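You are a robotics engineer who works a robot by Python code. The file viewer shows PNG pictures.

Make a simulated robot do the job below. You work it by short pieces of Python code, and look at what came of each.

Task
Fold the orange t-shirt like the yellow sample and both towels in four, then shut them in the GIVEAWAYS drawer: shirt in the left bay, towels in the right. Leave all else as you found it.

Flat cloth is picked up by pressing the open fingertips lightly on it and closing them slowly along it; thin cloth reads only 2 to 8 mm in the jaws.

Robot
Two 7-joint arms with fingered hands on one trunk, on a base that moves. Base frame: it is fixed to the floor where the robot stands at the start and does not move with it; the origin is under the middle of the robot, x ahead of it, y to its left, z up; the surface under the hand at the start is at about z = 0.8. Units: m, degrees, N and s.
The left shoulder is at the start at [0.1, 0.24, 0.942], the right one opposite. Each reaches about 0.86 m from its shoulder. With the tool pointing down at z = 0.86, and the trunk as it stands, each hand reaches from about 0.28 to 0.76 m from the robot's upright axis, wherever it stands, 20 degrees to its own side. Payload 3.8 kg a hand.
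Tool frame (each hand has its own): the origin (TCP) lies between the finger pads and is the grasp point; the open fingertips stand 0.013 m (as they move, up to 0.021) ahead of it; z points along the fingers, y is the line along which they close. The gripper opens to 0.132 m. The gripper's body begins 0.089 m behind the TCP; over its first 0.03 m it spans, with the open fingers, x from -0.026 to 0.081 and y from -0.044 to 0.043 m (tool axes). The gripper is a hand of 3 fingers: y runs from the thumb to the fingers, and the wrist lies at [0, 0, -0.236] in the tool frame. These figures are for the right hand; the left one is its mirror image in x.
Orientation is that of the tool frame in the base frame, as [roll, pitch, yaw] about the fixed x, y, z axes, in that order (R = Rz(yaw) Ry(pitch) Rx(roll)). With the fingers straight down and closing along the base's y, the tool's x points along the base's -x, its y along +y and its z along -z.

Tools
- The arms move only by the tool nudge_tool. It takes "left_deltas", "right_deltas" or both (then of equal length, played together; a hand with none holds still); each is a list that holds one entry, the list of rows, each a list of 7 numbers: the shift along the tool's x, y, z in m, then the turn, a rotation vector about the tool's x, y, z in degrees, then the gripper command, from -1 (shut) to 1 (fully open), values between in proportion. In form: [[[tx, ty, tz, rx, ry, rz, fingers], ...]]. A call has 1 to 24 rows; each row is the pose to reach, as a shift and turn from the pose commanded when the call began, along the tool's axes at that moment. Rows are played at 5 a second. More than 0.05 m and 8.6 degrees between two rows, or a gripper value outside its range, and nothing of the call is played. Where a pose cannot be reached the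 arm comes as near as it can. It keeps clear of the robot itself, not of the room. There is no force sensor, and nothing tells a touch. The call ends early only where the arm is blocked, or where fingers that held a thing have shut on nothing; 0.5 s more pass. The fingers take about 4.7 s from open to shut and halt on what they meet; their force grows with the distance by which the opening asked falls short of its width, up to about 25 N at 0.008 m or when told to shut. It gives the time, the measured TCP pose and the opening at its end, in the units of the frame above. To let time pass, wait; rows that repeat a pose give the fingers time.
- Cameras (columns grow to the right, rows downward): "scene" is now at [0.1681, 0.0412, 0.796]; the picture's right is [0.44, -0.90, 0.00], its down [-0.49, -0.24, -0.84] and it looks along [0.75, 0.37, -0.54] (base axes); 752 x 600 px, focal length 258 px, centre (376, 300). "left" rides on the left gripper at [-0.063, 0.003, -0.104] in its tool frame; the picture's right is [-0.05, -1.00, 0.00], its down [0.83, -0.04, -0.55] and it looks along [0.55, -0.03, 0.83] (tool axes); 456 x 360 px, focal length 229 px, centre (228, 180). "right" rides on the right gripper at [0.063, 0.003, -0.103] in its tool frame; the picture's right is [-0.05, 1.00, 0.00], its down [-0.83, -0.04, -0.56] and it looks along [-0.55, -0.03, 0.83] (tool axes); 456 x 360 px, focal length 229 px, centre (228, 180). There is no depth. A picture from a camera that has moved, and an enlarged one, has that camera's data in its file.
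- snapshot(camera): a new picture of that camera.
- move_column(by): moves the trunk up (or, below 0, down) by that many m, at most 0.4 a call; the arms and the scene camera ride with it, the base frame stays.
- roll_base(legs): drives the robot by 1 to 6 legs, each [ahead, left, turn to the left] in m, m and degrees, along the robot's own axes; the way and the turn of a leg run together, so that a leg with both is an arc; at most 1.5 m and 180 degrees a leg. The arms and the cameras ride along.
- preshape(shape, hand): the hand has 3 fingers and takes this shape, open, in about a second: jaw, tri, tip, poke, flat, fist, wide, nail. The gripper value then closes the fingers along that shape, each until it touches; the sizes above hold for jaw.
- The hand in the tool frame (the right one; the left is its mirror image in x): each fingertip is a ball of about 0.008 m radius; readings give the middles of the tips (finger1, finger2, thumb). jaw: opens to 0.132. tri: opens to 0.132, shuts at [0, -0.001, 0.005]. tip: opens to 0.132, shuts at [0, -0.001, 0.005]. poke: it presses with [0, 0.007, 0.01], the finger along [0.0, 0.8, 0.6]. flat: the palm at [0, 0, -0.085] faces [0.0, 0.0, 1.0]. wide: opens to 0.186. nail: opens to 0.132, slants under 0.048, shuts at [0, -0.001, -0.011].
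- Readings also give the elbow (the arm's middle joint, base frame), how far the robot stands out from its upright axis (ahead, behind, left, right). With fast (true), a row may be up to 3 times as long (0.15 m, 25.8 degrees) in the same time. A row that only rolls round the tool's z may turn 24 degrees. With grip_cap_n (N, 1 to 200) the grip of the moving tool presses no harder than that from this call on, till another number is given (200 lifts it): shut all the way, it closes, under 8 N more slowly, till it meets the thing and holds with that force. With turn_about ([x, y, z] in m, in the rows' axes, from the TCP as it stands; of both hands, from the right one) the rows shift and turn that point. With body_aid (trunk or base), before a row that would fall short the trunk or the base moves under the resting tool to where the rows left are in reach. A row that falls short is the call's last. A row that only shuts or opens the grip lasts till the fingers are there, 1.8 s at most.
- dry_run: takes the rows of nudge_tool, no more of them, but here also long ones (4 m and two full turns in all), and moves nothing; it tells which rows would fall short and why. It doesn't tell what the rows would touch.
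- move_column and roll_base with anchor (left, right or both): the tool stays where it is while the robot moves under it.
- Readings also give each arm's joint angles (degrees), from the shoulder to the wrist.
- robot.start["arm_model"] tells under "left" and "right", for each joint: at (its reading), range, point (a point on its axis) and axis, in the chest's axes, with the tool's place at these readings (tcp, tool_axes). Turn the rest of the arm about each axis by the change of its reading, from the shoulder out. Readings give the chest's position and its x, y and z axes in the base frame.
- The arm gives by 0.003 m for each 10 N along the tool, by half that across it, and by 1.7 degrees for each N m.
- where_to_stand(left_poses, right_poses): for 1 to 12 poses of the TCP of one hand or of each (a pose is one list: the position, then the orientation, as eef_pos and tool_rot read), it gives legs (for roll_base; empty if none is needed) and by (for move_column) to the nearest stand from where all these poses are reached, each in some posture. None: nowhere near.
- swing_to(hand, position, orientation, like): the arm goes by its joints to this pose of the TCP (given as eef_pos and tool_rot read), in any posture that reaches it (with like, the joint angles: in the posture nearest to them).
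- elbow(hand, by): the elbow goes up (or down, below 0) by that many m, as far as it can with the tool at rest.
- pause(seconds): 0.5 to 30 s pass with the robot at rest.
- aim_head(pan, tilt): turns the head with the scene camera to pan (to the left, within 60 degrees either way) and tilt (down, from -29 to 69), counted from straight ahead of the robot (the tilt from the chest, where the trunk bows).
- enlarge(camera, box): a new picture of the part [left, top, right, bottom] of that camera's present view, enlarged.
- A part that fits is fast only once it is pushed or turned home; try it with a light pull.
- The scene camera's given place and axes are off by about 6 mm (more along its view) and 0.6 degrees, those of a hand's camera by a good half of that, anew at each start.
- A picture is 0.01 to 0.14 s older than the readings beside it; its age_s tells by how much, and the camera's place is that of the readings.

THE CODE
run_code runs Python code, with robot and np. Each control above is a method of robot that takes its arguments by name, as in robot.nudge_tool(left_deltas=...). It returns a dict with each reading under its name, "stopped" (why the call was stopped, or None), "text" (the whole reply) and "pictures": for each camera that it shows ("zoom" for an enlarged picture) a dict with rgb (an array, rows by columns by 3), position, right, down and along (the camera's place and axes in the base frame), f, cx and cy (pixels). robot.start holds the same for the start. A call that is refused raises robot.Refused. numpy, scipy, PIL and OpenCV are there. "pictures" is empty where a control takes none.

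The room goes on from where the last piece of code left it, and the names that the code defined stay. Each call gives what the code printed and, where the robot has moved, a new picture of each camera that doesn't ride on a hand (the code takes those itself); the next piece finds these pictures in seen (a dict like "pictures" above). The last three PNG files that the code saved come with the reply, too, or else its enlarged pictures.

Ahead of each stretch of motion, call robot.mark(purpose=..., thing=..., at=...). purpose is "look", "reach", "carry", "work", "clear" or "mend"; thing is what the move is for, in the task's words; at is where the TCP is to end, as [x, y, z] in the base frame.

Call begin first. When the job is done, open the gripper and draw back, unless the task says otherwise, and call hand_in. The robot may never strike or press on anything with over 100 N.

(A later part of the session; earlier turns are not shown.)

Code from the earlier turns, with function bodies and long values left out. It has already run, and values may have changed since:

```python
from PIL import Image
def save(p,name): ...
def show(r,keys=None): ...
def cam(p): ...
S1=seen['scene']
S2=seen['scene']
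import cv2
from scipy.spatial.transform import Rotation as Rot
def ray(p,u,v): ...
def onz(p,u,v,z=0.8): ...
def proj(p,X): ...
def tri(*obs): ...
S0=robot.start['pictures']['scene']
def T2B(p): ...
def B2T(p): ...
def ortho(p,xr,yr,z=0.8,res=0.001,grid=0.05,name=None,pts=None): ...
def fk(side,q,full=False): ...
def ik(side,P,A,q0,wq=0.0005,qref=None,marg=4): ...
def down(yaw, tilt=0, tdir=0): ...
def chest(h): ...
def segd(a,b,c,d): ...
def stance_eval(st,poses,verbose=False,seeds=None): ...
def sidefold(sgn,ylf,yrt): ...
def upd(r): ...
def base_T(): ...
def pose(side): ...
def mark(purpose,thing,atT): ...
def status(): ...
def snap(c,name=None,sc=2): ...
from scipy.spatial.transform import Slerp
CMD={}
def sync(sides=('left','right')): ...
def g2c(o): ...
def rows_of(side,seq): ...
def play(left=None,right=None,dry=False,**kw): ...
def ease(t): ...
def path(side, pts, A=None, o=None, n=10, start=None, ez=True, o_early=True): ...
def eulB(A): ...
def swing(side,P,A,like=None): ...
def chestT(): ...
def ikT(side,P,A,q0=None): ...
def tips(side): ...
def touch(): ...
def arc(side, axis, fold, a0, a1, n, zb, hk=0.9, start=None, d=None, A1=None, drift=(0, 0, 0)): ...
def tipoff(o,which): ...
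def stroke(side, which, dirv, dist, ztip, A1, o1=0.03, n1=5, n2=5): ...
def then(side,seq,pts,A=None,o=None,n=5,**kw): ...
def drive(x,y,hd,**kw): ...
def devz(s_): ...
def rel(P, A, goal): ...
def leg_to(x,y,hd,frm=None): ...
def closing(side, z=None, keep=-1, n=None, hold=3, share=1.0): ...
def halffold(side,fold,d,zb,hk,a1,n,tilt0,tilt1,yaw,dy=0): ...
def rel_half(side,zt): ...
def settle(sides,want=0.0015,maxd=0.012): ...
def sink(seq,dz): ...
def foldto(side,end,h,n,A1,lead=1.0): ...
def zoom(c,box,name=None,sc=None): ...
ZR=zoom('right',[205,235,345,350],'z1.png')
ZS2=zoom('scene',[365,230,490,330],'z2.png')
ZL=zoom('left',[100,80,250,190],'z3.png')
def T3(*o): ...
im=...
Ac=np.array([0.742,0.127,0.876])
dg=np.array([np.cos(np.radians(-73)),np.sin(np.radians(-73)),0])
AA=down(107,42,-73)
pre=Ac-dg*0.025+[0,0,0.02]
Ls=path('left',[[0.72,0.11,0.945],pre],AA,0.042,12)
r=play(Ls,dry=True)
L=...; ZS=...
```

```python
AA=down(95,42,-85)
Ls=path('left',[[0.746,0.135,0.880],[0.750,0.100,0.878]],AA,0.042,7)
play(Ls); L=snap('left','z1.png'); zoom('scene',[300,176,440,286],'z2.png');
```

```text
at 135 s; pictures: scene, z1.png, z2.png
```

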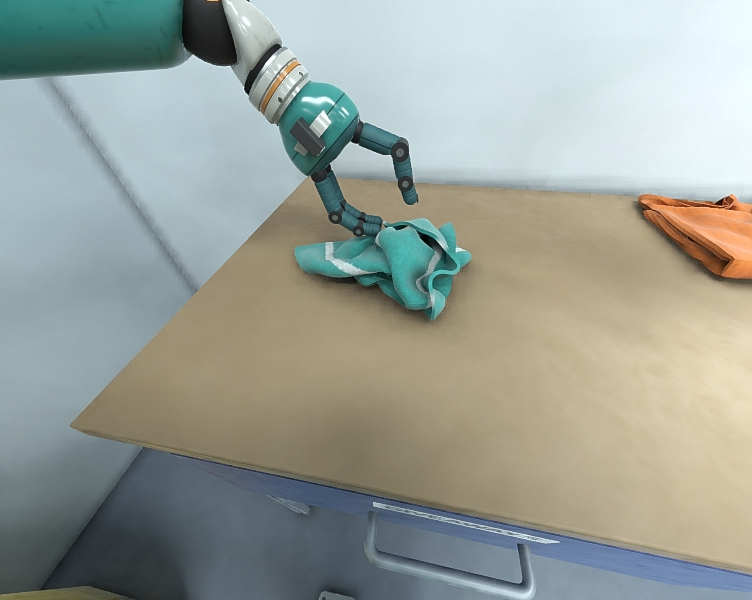

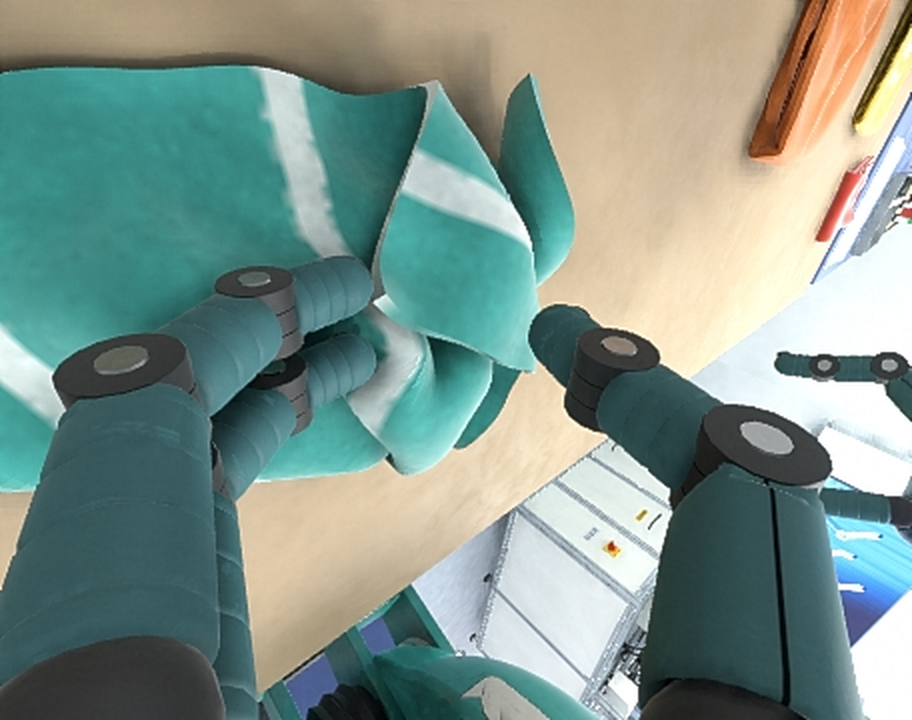

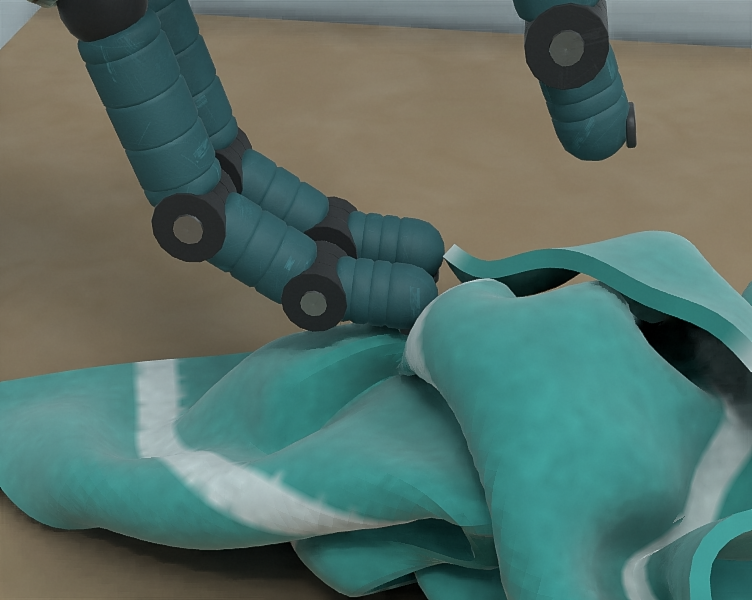

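```python
ZS=zoom('scene',[300,176,440,286]); ZL=zoom('left',[150,70,290,200],'z1.png')
print('corner',T3((ZS,449,252),(L,383/2,298/2)))
print('far finger',T3((ZS,420,244),(L,345/2,283/2)),'near',T3((ZS,410,293),(L,350/2,360/2)),'thumb',T3((ZS,594,125),(L,560/2,335/2)))
print(np.round(tips('left'),3))
print('bulge top',T3((ZS,480,281),(L,428/2,345/2)))
print('AB bend',T3((ZS,700,310),(L,531/2,370/2)))
zoom('right',[205,235,345,350],'z3.png');
```

```text
corner (array([0.758, 0.107, 0.86 ]), [[np.float64(-13.6), np.float64(7.3)], [np.float64(7.0), np.float64(-2.3)]])
far finger (array([0.763, 0.117, 0.859]), [[np.float64(-16.8), np.float64(7.7)], [np.float64(9.3), np.float64(-3.1)]]) near (array([0.74 , 0.115, 0.858]), [[np.float64(-16.5), np.float64(6.5)], [np.float64(7.6), np.float64(-3.0)]]) thumb (array([0.753, 0.072, 0.896]), [[np.float64(-14.0), np.float64(16.2)], [np.float64(8.8), np.float64(-1.1)]])
[[0.761 0.119 0.854]
 [0.737 0.117 0.854]
 [0.753 0.074 0.895]]
bulge top (array([0.741, 0.095, 0.864]), [[np.float64(-6.3), np.float64(3.8)], [np.float64(2.8), np.float64(-0.9)]])
AB bend (array([0.719, 0.043, 0.871]), [[np.float64(-15.3), np.float64(14.0)], [np.float64(5.9), np.float64(-1.0)]])
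at 135 s; pictures: z1.png, z3.png
```

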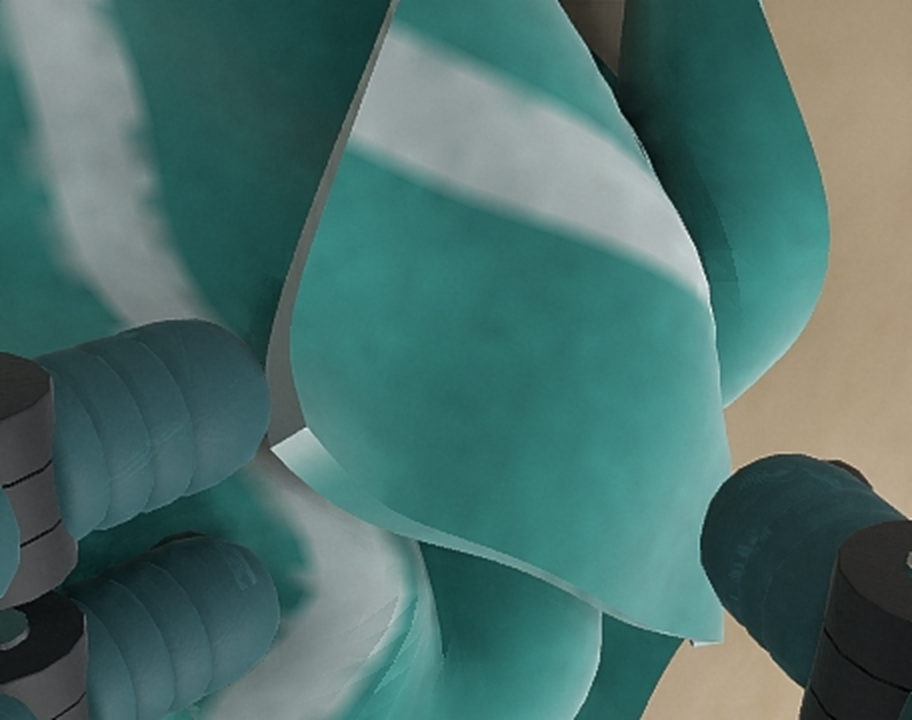

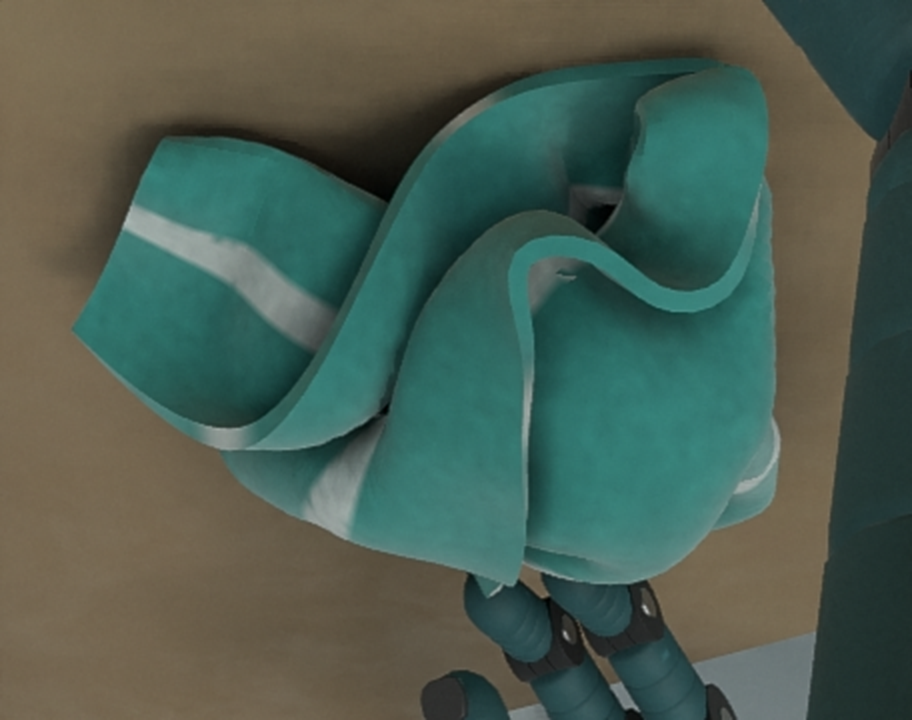

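```python
AA=down(68,42,248)
Ls=path('left',[[0.772,0.103,0.872],[0.778,0.094,0.864],[0.770,0.074,0.861]],AA,0.042,9)
r=play(Ls,dry=True)
if 'short' not in r['text']:
    play(Ls); L=snap('left','z1.png'); zoom('scene',[320,176,460,286],'z2.png'); zoom('right',[205,235,345,350],'z3.png')
```

```text
every row is in reach
left fingertips at the last pose, as now bent (base frame): [[0.68, 0.407, 0.838], [0.656, 0.406, 0.838], [0.67, 0.364, 0.878]]
at 137 s; pictures: scene, z1.png, z2.png, z3.png
```

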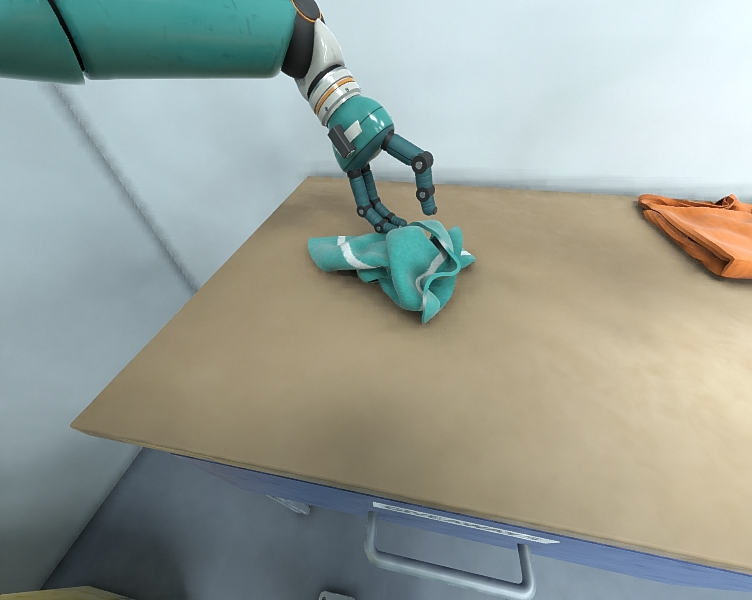

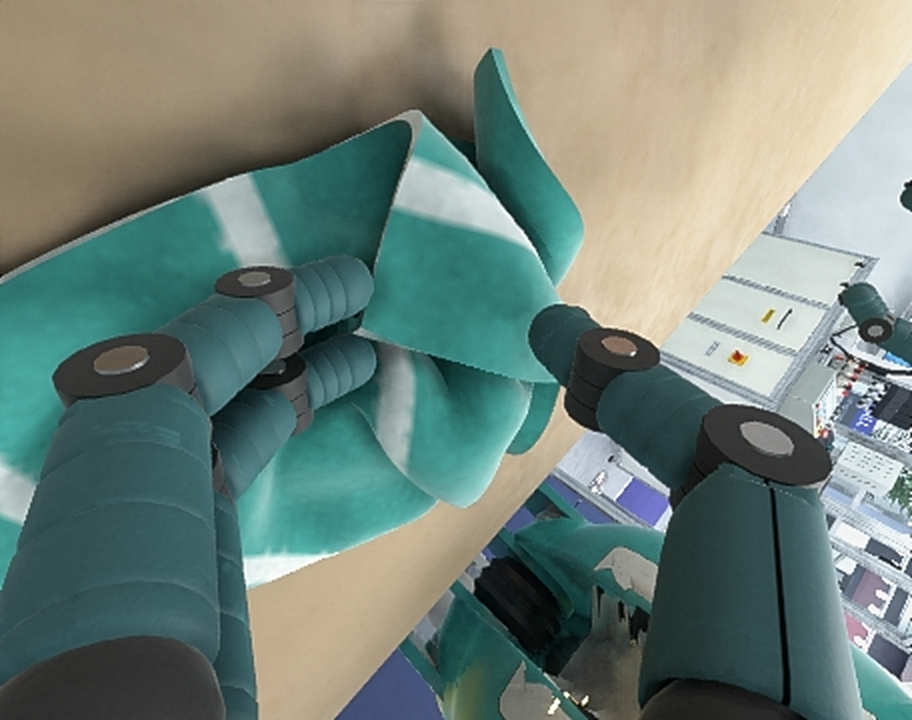

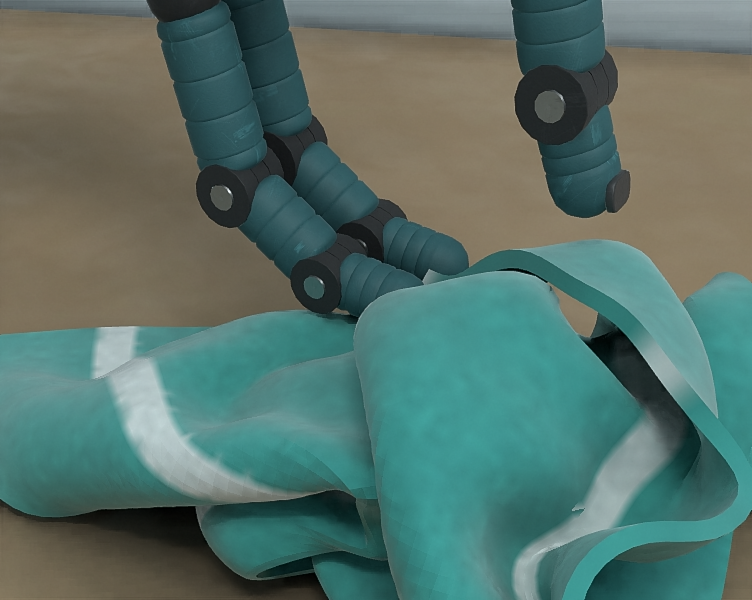

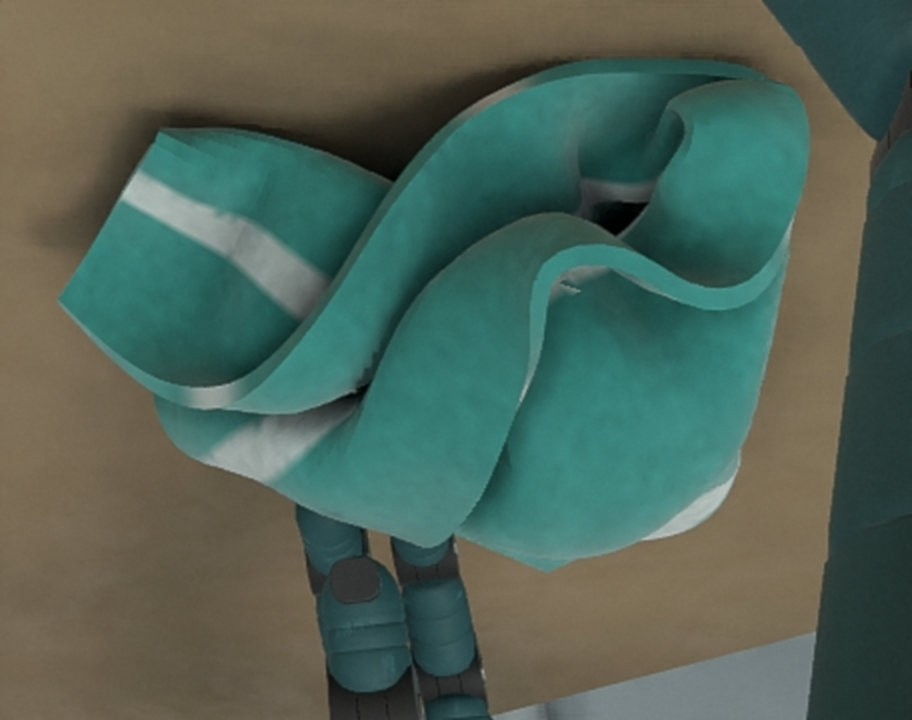

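```python
P0,A0=CMD['left']; F0=P0+A0@tipoff(0.042,1)
A1=down(68,48,248); fw=np.array([np.cos(np.radians(248)),np.sin(np.radians(248)),0]); al=np.array([np.cos(np.radians(-22)),np.sin(np.radians(-22)),0])
sl=Slerp([0,1],Rot.from_matrix([A0,A1]))
keys=[(0.0,0.003,-0.004,0.042,0.4),(0.002,0.005,-0.007,0.042,0.8),(0.008,0.005,-0.007,0.042,1),(0.013,0.004,-0.005,0.037,1),(0.017,0.003,-0.002,0.032,1),(0.019,0.002,0.001,0.027,1)]
seq=[]
for f,a,dz,o,t in keys:
    A=sl(t).as_matrix(); F=F0+fw*f+al*a+[0,0,dz]; seq.append((F-A@tipoff(o,1),A,o))
play(seq); L=snap('left','z1.png'); zoom('scene',[320,176,460,286],'z2.png'); zoom('right',[205,235,345,350],'z3.png');
```

```text
at 139 s; pictures: scene, z1.png, z2.png, z3.png
```

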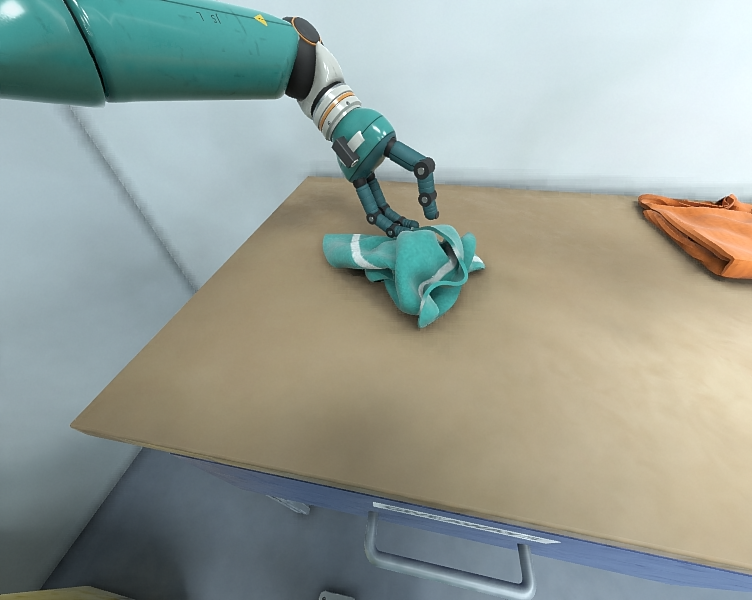

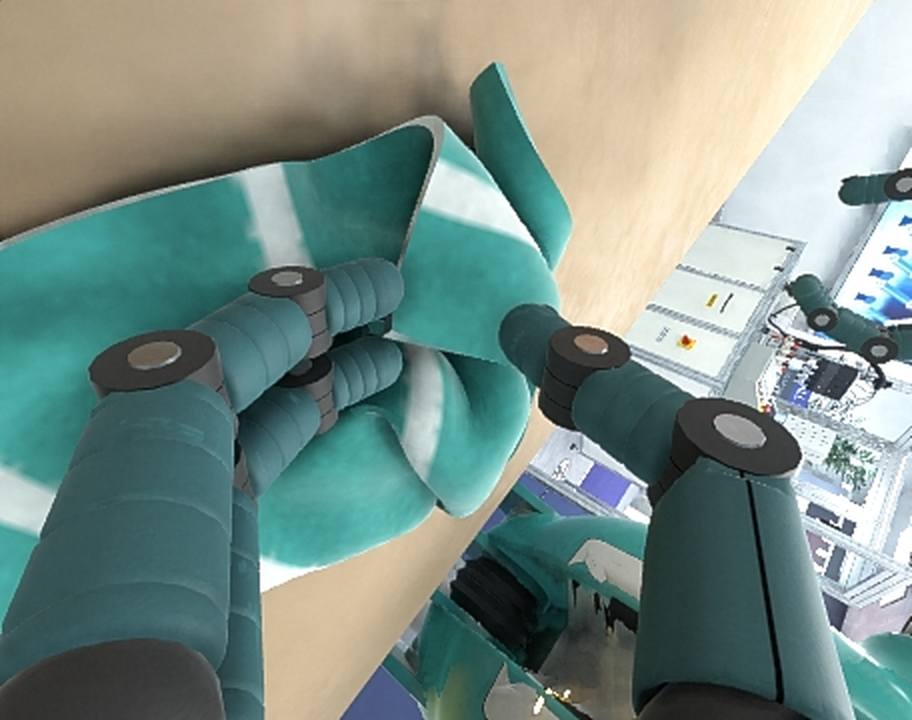

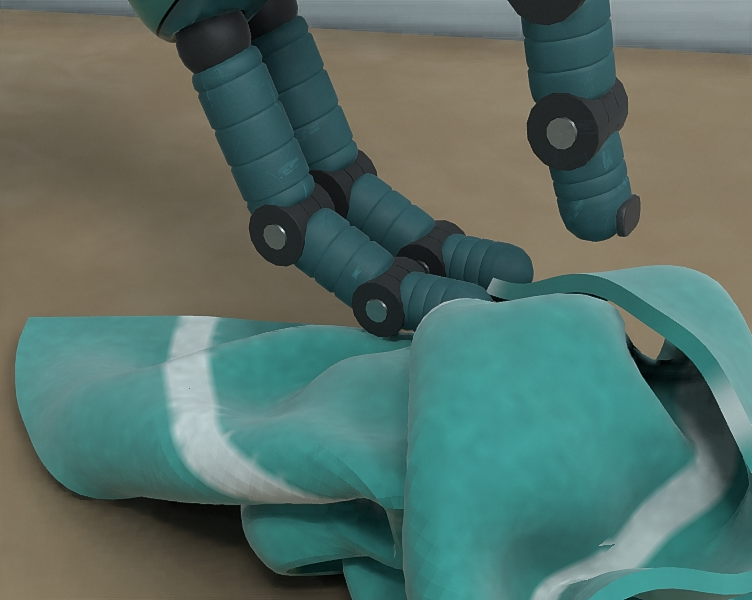

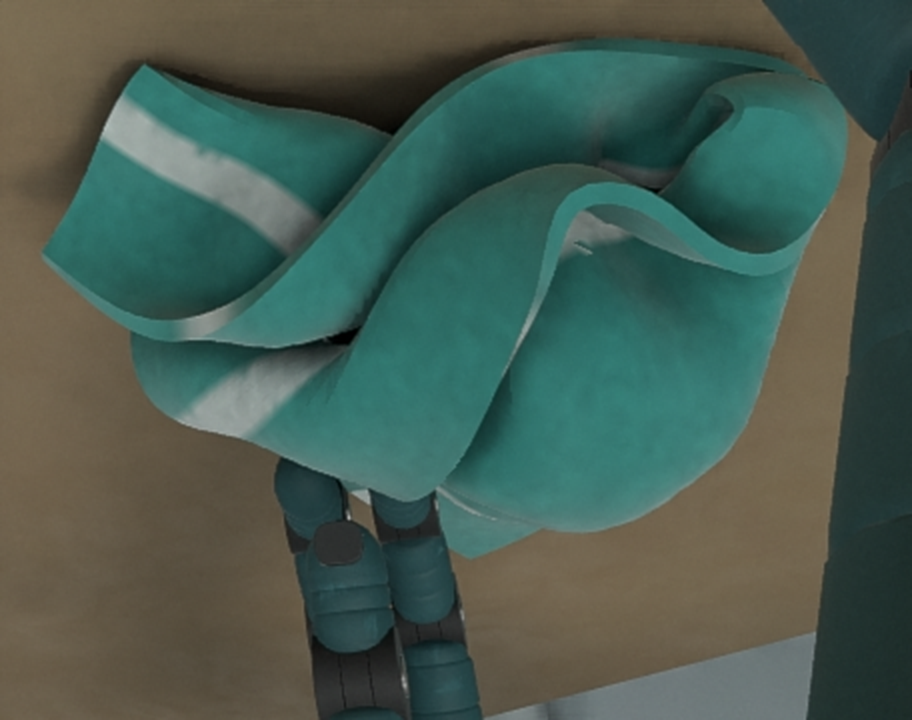

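```python
ZR=zoom('right',[195,225,315,325],'z3.png'); ZL=zoom('left',[190,15,320,150],'z1.png'); ZS=zoom('scene',[400,190,520,290],'z2.png')
def epi(p,uv,q,zs):
    return [(z,np.round(B2T(onz(p,*uv,z)),3).tolist(),np.round(proj(q,onz(p,*uv,z))*2).tolist()) for z in zs]
for e in epi(L,(497/2,63/2),ZR,[0.805,0.815,0.825,0.835,0.845]): print(e)
for e in epi(L,(571/2,222/2),ZR,[0.83,0.845,0.86,0.87]): print(e)
```

```text
(0.805, [0.795, -0.031, 0.805], [145.0, 272.0])
(0.815, [0.8, -0.019, 0.815], [158.0, 348.0])
(0.825, [0.805, -0.007, 0.825], [171.0, 424.0])
(0.835, [0.811, 0.005, 0.835], [184.0, 502.0])
(0.845, [0.816, 0.017, 0.845], [197.0, 579.0])
(0.83, [0.731, -0.038, 0.83], [379.0, 240.0])
(0.845, [0.751, -0.014, 0.845], [367.0, 407.0])
(0.86, [0.771, 0.01, 0.86], [354.0, 570.0])
(0.87, [0.784, 0.026, 0.87], [346.0, 675.0])
at 139 s; pictures: z3.png, z1.png, z2.png
```

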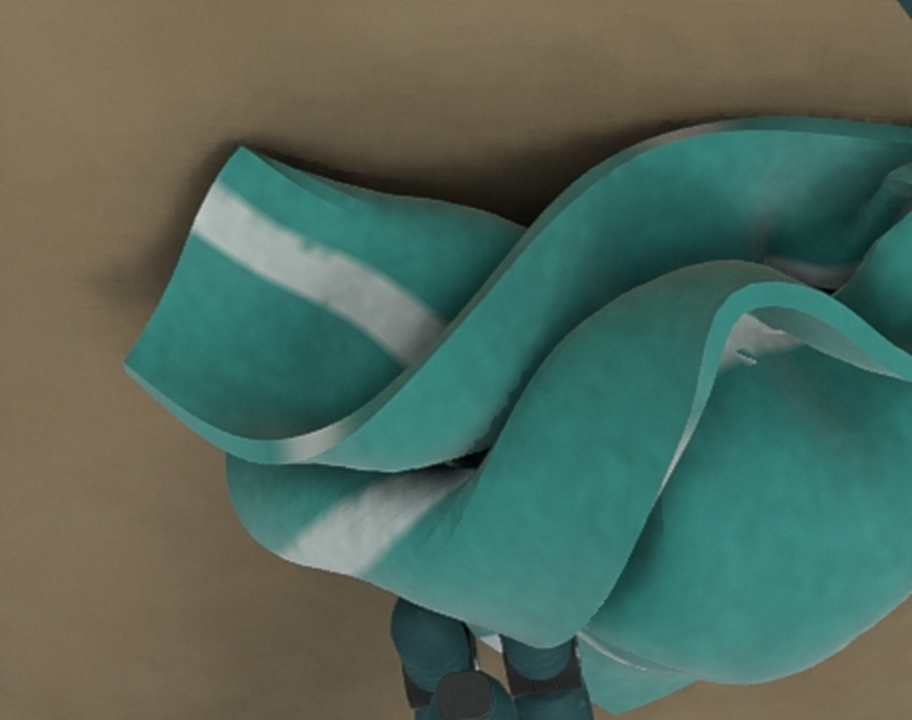

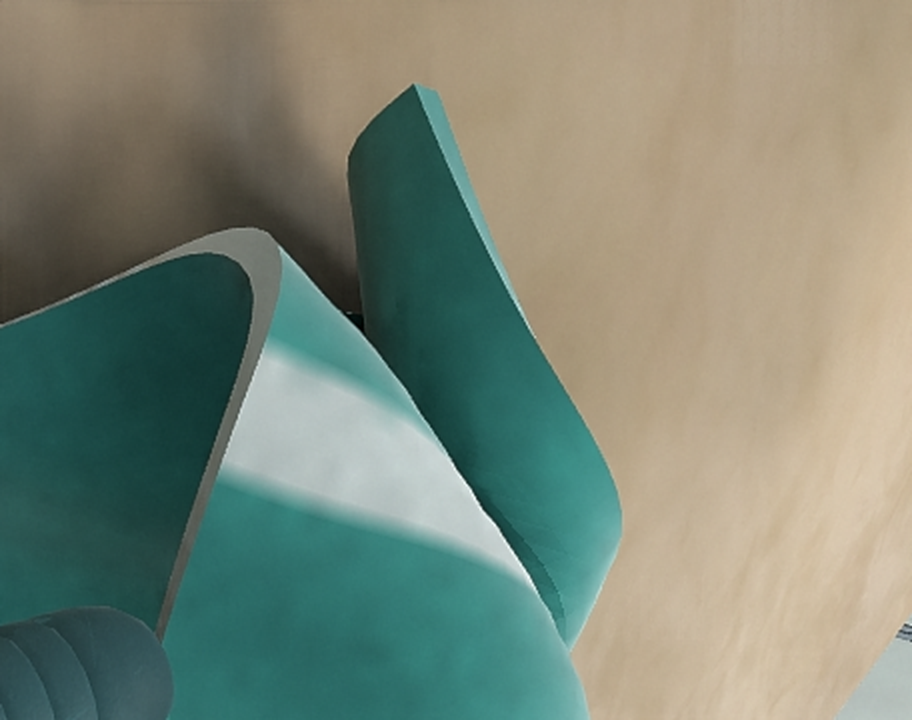

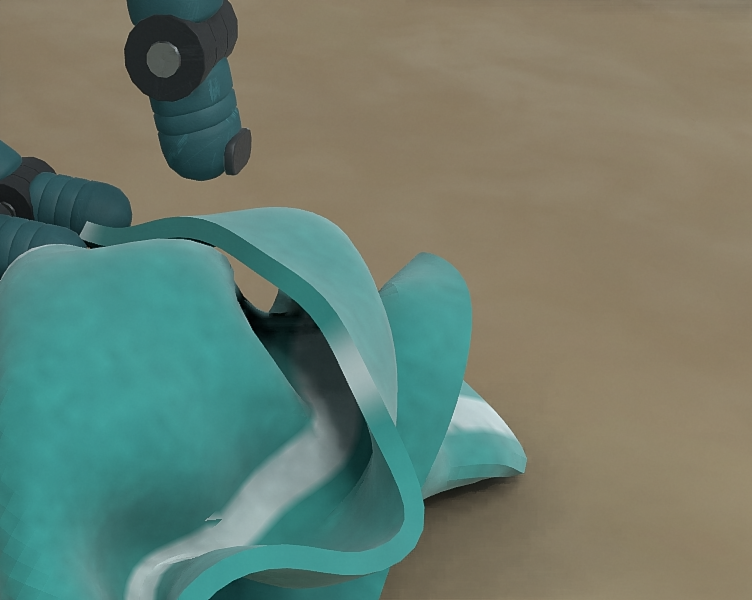

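```python
mark('reach','green towel, far corner',[0.798,-0.02,0.81])
P0=CMD['left'][0]
Ls=path('left',[P0-fw*0.015+[0,0,0.015],[0.80,0.04,0.90],[0.80,-0.017,0.875]],down(40,5,220),0.046,13)
r=play(Ls,dry=True)
if 'short' not in r['text']:
    play(Ls); L=snap('left','left.png'); ZR=zoom('right',[195,225,315,325],'z3.png')
```

```text
every row is in reach
left fingertips at the last pose, as now bent (base frame): [[0.754, 0.332, 0.868], [0.732, 0.342, 0.868], [0.725, 0.298, 0.873]]
at 142 s; pictures: scene, left.png, z3.png
```

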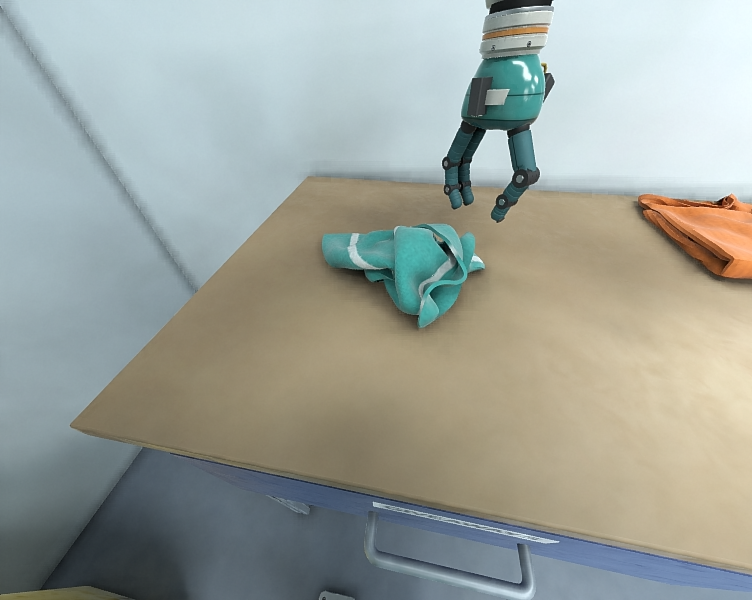

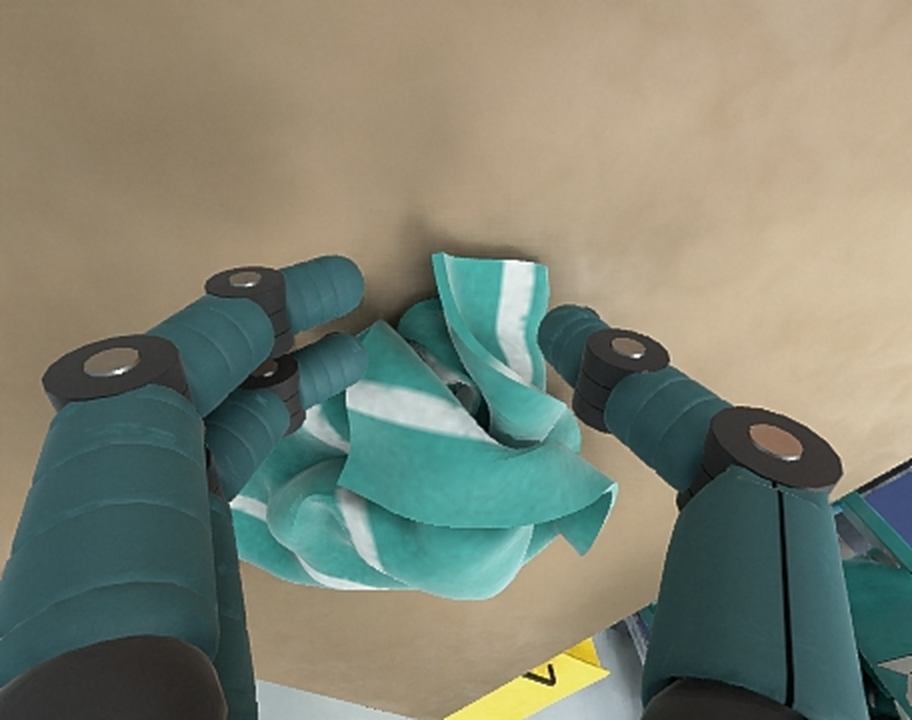

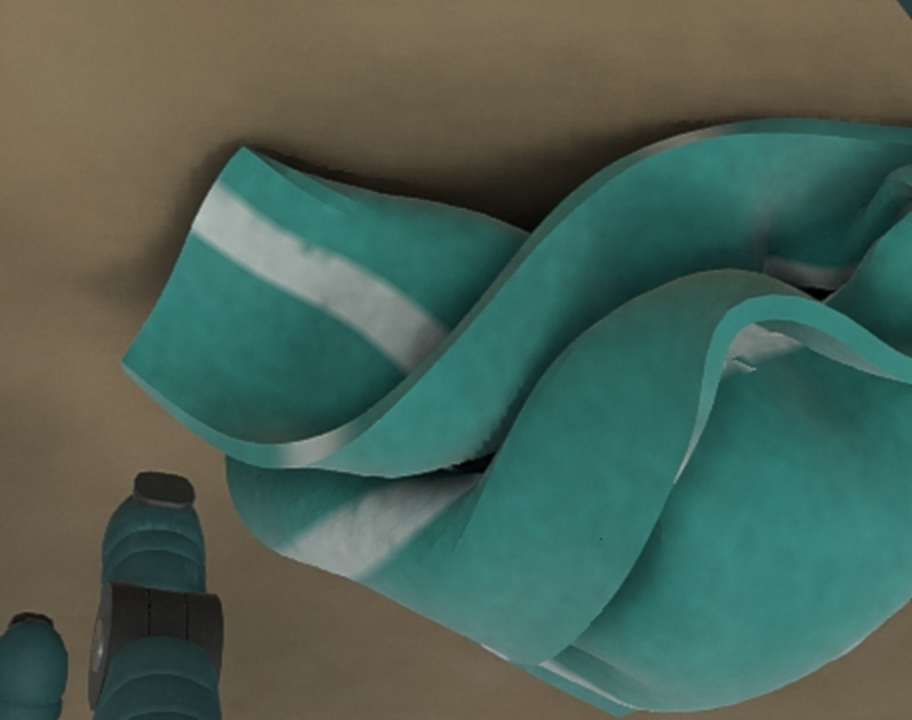

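```python
ZL=zoom('left',[170,105,310,235],'z1.png')
print('C',T3((L,437/2,254/2),(ZR,122/2,362/2)))
print('stripe end',T3((L,520/2,262/2),(ZR,205/2,208/2)))
print('fold',T3((L,548/2,268/2),(ZR,243/2,148/2)))
print('edge stripe',T3((L,492/2,362/2),(ZR,315/2,448/2)))
print('hump',T3((L,380/2,322/2),(ZR,235/2,510/2)))
print('under',np.round(B2T(onz(L,415/2,303/2,0.803)),3),np.round(B2T(onz(L,398/2,322/2,0.803)),3))
ortho(L,(0.65,0.9),(-0.12,0.13),z=0.812,res=0.0004,grid=0.02,name='o1.png');
```

```text
C (array([ 0.805, -0.021,  0.819]), [[np.float64(0.4), np.float64(-4.6)], [np.float64(6.6), np.float64(3.9)]])
stripe end (array([ 0.772, -0.036,  0.804]), [[np.float64(0.5), np.float64(-3.5)], [np.float64(5.7), np.float64(3.3)]])
fold (array([ 0.758, -0.041,  0.798]), [[np.float64(0.5), np.float64(-3.3)], [np.float64(5.7), np.float64(3.3)]])
edge stripe (array([ 0.768, -0.007,  0.843]), [[np.float64(0.0), np.float64(-0.1)], [np.float64(0.1), np.float64(0.2)]])
hump (array([0.804, 0.012, 0.834]), [[np.float64(-0.2), np.float64(2.9)], [np.float64(-3.9), np.float64(-3.0)]])
under [0.791 0.008 0.803] [0.79  0.02  0.803]
at 142 s; pictures: z1.png, o1.png
```

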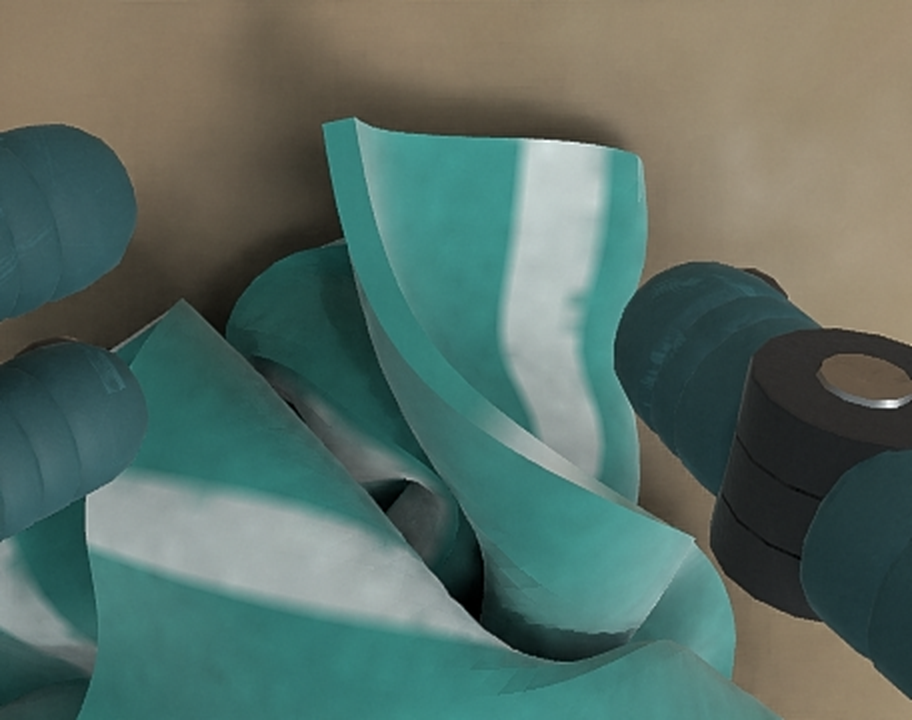

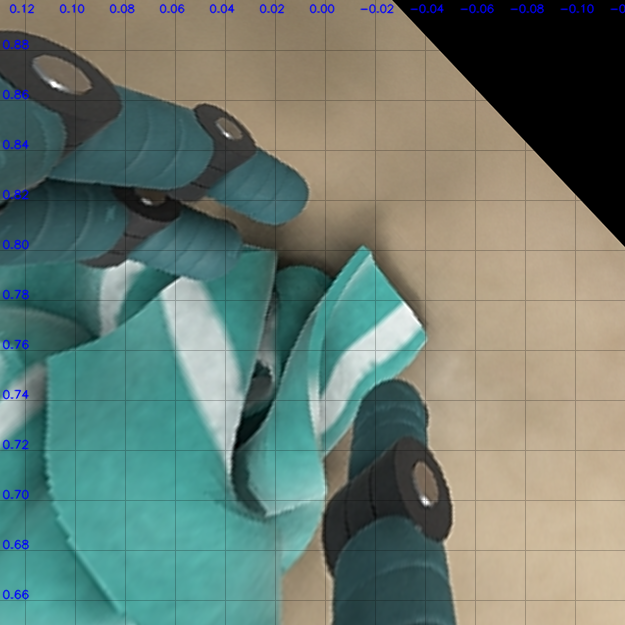

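```python
Ls=path('left',[[0.795,-0.022,0.845],[0.794,-0.022,0.807]],down(13,0,0),0.046,7)
r=play(Ls,dry=True); print(ikT('left',[0.794,-0.022,0.807],down(13)))
Ls2=path('left',[[0.795,-0.022,0.845],[0.794,-0.022,0.807]],down(13,7,-60),0.046,7)
r2=play(Ls2,dry=True); print(ikT('left',[0.794,-0.022,0.807],down(13,7,-60)))
```

```text
every row is in reach
left fingertips at the last pose, as now bent (base frame): [[0.763, 0.321, 0.802], [0.748, 0.34, 0.802], [0.705, 0.292, 0.803]]
(array([  89.08535715,   -6.04666328,  -76.72344445,   10.94294182,
        -93.34045912,   75.80438067, -130.72723621]), np.float64(0.0007620024842270916), np.float64(0.2497075669159979))
every row is in reach
left fingertips at the last pose, as now bent (base frame): [[0.763, 0.321, 0.805], [0.748, 0.34, 0.802], [0.706, 0.292, 0.802]]
(array([  83.68095195,    9.06612473,  -74.45114539,   41.33203674,
        -99.35576574,   71.37003738, -116.38749189]), np.float64(1.2234855010297553e-06), np.float64(0.0004914865384124122))
at 142 s; pictures: scene
```

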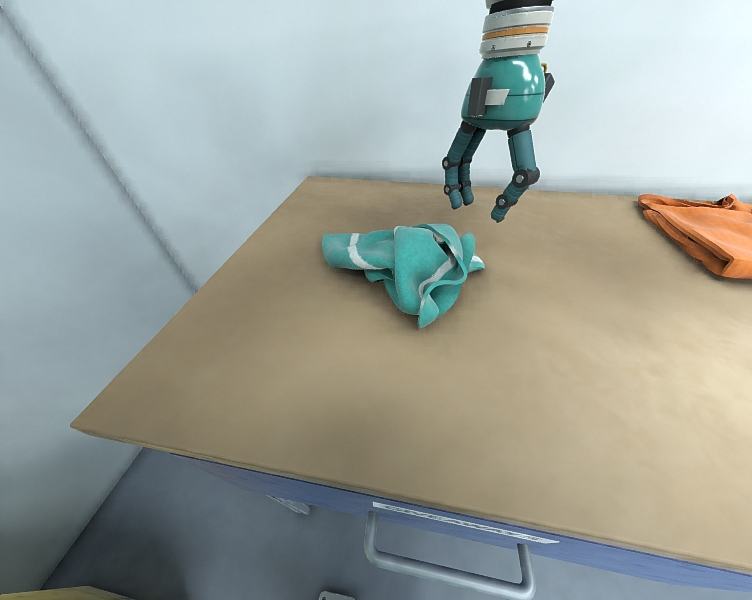

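```python
Ls=path('left',[[0.795,-0.022,0.845],[0.794,-0.022,0.8075]],down(13,3,-77),0.046,7)
play(Ls); touch(); zc=settle(('left',),want=0.002); print(zc)
L=snap('left','left.png'); ZR=zoom('right',[185,215,315,325],'z3.png')
```

```text
left cmd [ 0.794  -0.022   0.8075] dev mm [-0.9 -1.8  3.6] rot [-0.2  0.1 -0.1] open 0.0464 tips [[-0.0118, 0.0311, 0.0051], [0.0121, 0.0308, 0.0048], [-0.0004, -0.0318, 0.003]]
right cmd [ 0.6309 -0.2148  0.9298] dev mm [-0.7 -0.3 -0.4] rot [0. 0. 0.] open 0.0452 tips [[0.0124, 0.0319, 0.0049], [-0.0122, 0.0311, 0.0051], [0.0002, -0.032, 0.0037]]
{'left': np.float64(0.8091)}
at 144 s; pictures: scene, left.png, z3.png
```

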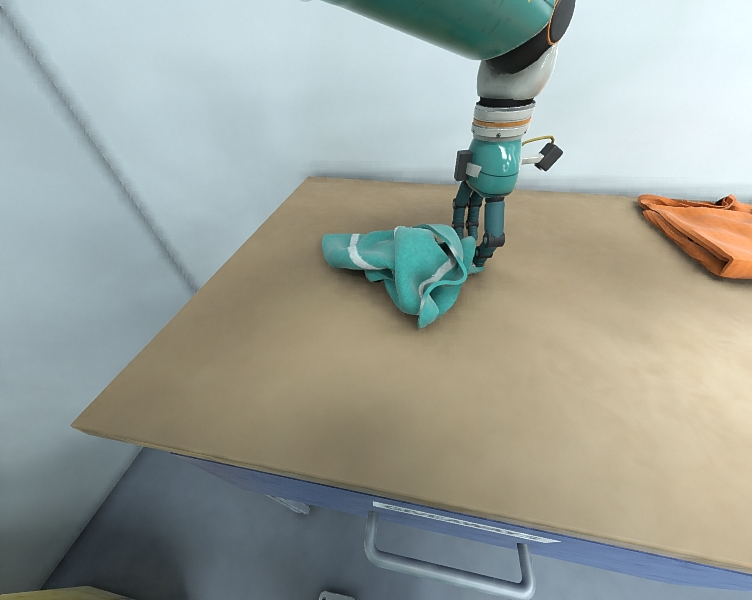

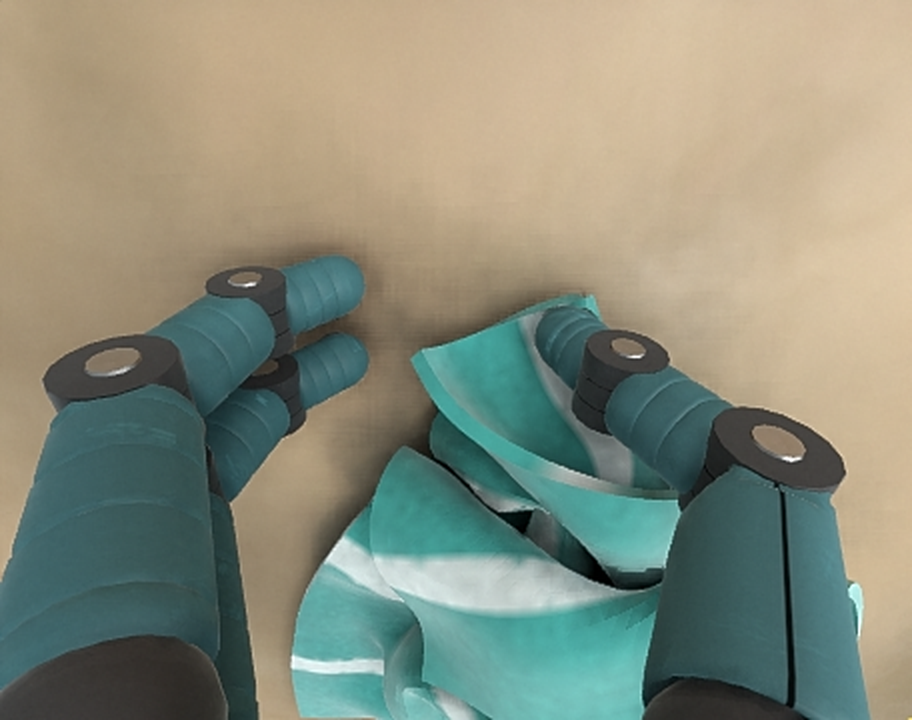

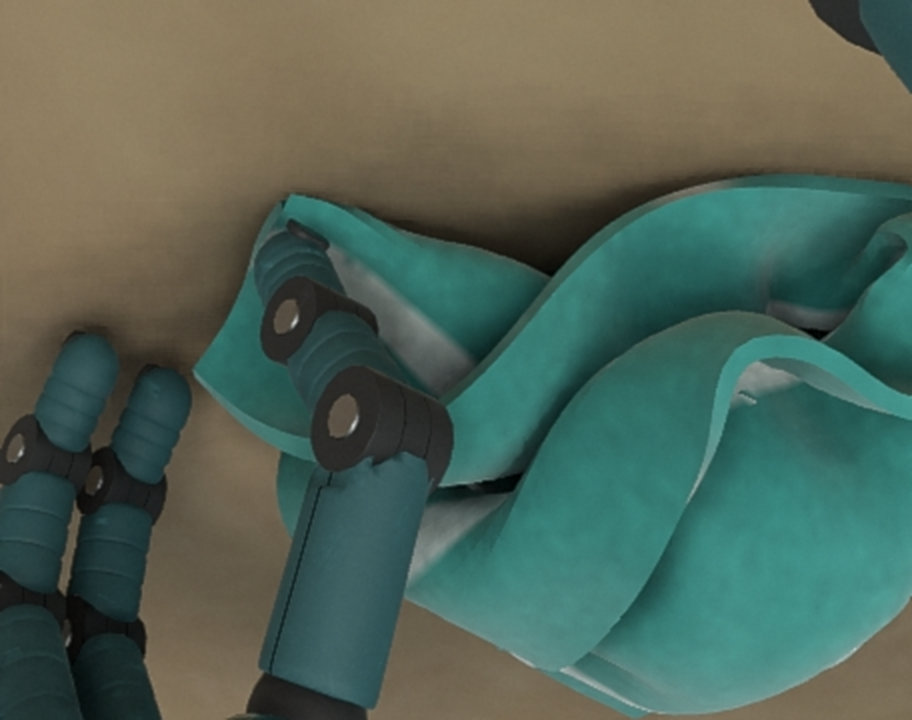

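```python
Ls=path('left',[[0.793,-0.019,0.820],[0.792,-0.0135,0.819],[0.792,-0.0135,0.8085]],down(17,2,-77),0.046,5,ez=False)
play(Ls); touch(); zc=settle(('left',),want=0.002); print(zc)
play(sink(closing('left',zc['left']),0.0015)); touch()
L=snap('left','left.png'); ZR=zoom('right',[185,215,315,325],'z3.png')
```

```text
left cmd [ 0.792  -0.0135  0.8085] dev mm [-0.3 -0.1  3.1] rot [-0.2  0.3 -0.1] open 0.046 tips [[-0.0118, 0.0311, 0.0051], [0.0121, 0.0308, 0.0048], [-0.0004, -0.0317, 0.0039]]
right cmd [ 0.6309 -0.2148  0.9298] dev mm [-0.6  0.3  0.2] rot [0. 0. 0.] open 0.0452 tips [[0.0124, 0.0319, 0.0049], [-0.0122, 0.0311, 0.0051], [0.0002, -0.032, 0.0037]]
{'left': np.float64(0.8096)}
left cmd [ 0.7719 -0.0196  0.808 ] dev mm [-0.  -1.   1.6] rot [-0.1  0.  -0.1] open 0.0051 tips [[-0.012, -0.0021, -0.0009], [0.0121, 0.0095, 0.0023], [-0.0003, -0.0052, 0.0001]]
right cmd [ 0.6309 -0.2148  0.9298] dev mm [-0.2 -0.   0.6] rot [-0.1 -0.1  0. ] open 0.0452 tips [[0.0124, 0.0319, 0.0049], [-0.0122, 0.0311, 0.0051], [0.0002, -0.032, 0.0037]]
at 148 s; pictures: scene, left.png, z3.png
```

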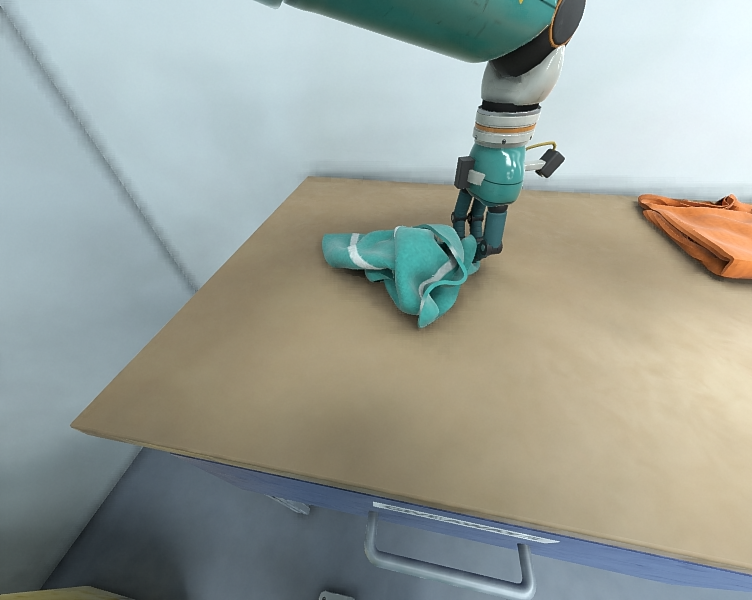

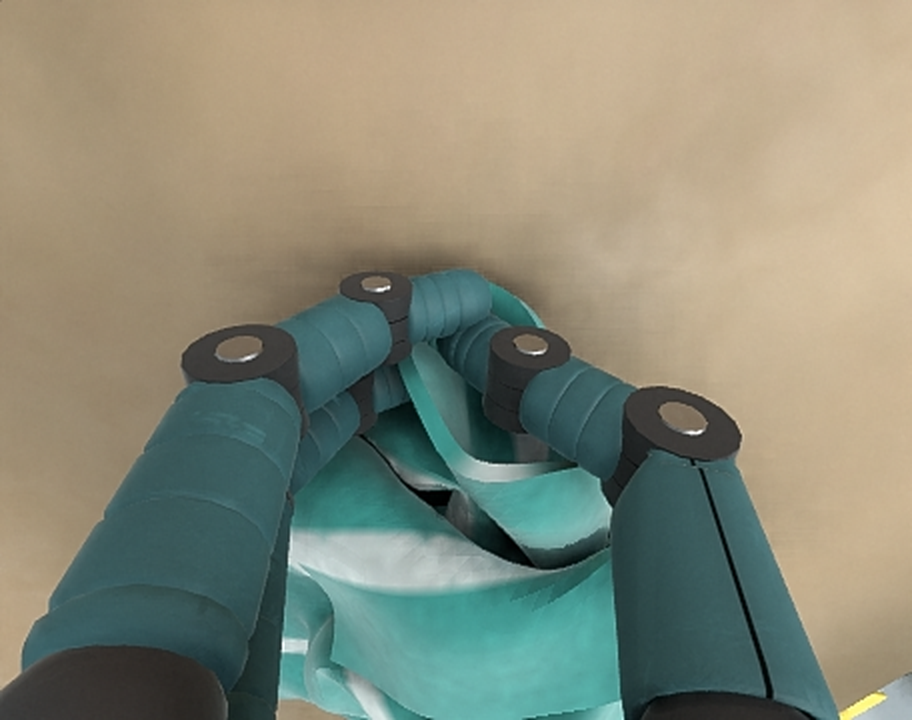

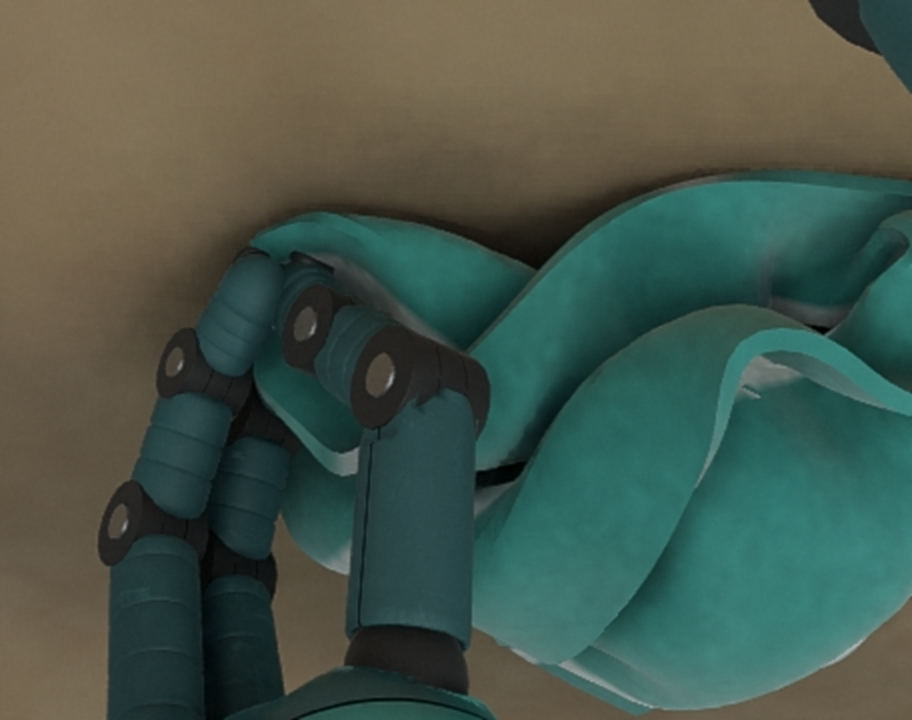

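```python
mark('work','green towel: shake out by a corner',[0.74,0.08,1.14])
Ls=path('left',[[0.772,-0.015,0.87],[0.76,0.03,1.0],[0.74,0.08,1.14]],down(30,20,-20),0,20)
r=play(Ls,dry=True)
if 'short' not in r['text']:
    play(Ls); upd(robot.aim_head(pan=0,tilt=25)); status(); L=snap('left','left.png'); R_=snap('right','right.png')
```

```text
every row is in reach
left fingertips at the last pose, as now bent (base frame): [[0.647, 0.373, 1.143], [0.636, 0.396, 1.136], [0.637, 0.378, 1.138]]
t 154.0 stopped None base [ 0.238  0.049 -2.6  ] chest z 1.1827
  left [0.74   0.0795 1.1396] y [0.83 0.51 0.22] z [ 0.32 -0.12 -0.94] open 0.0027 q [102.1, 46.6, -60.0, 95.7, -92.2, 93.9, -76.2]
  right [ 0.6308 -0.2147  0.9301] y [-0.84  0.54 -0.  ] z [ 0. -0. -1.] open 0.0452 q [81.3, 73.4, -76.0, 115.7, 90.9, -79.7, -89.9]
at 155 s; pictures: scene, left.png, right.png
```

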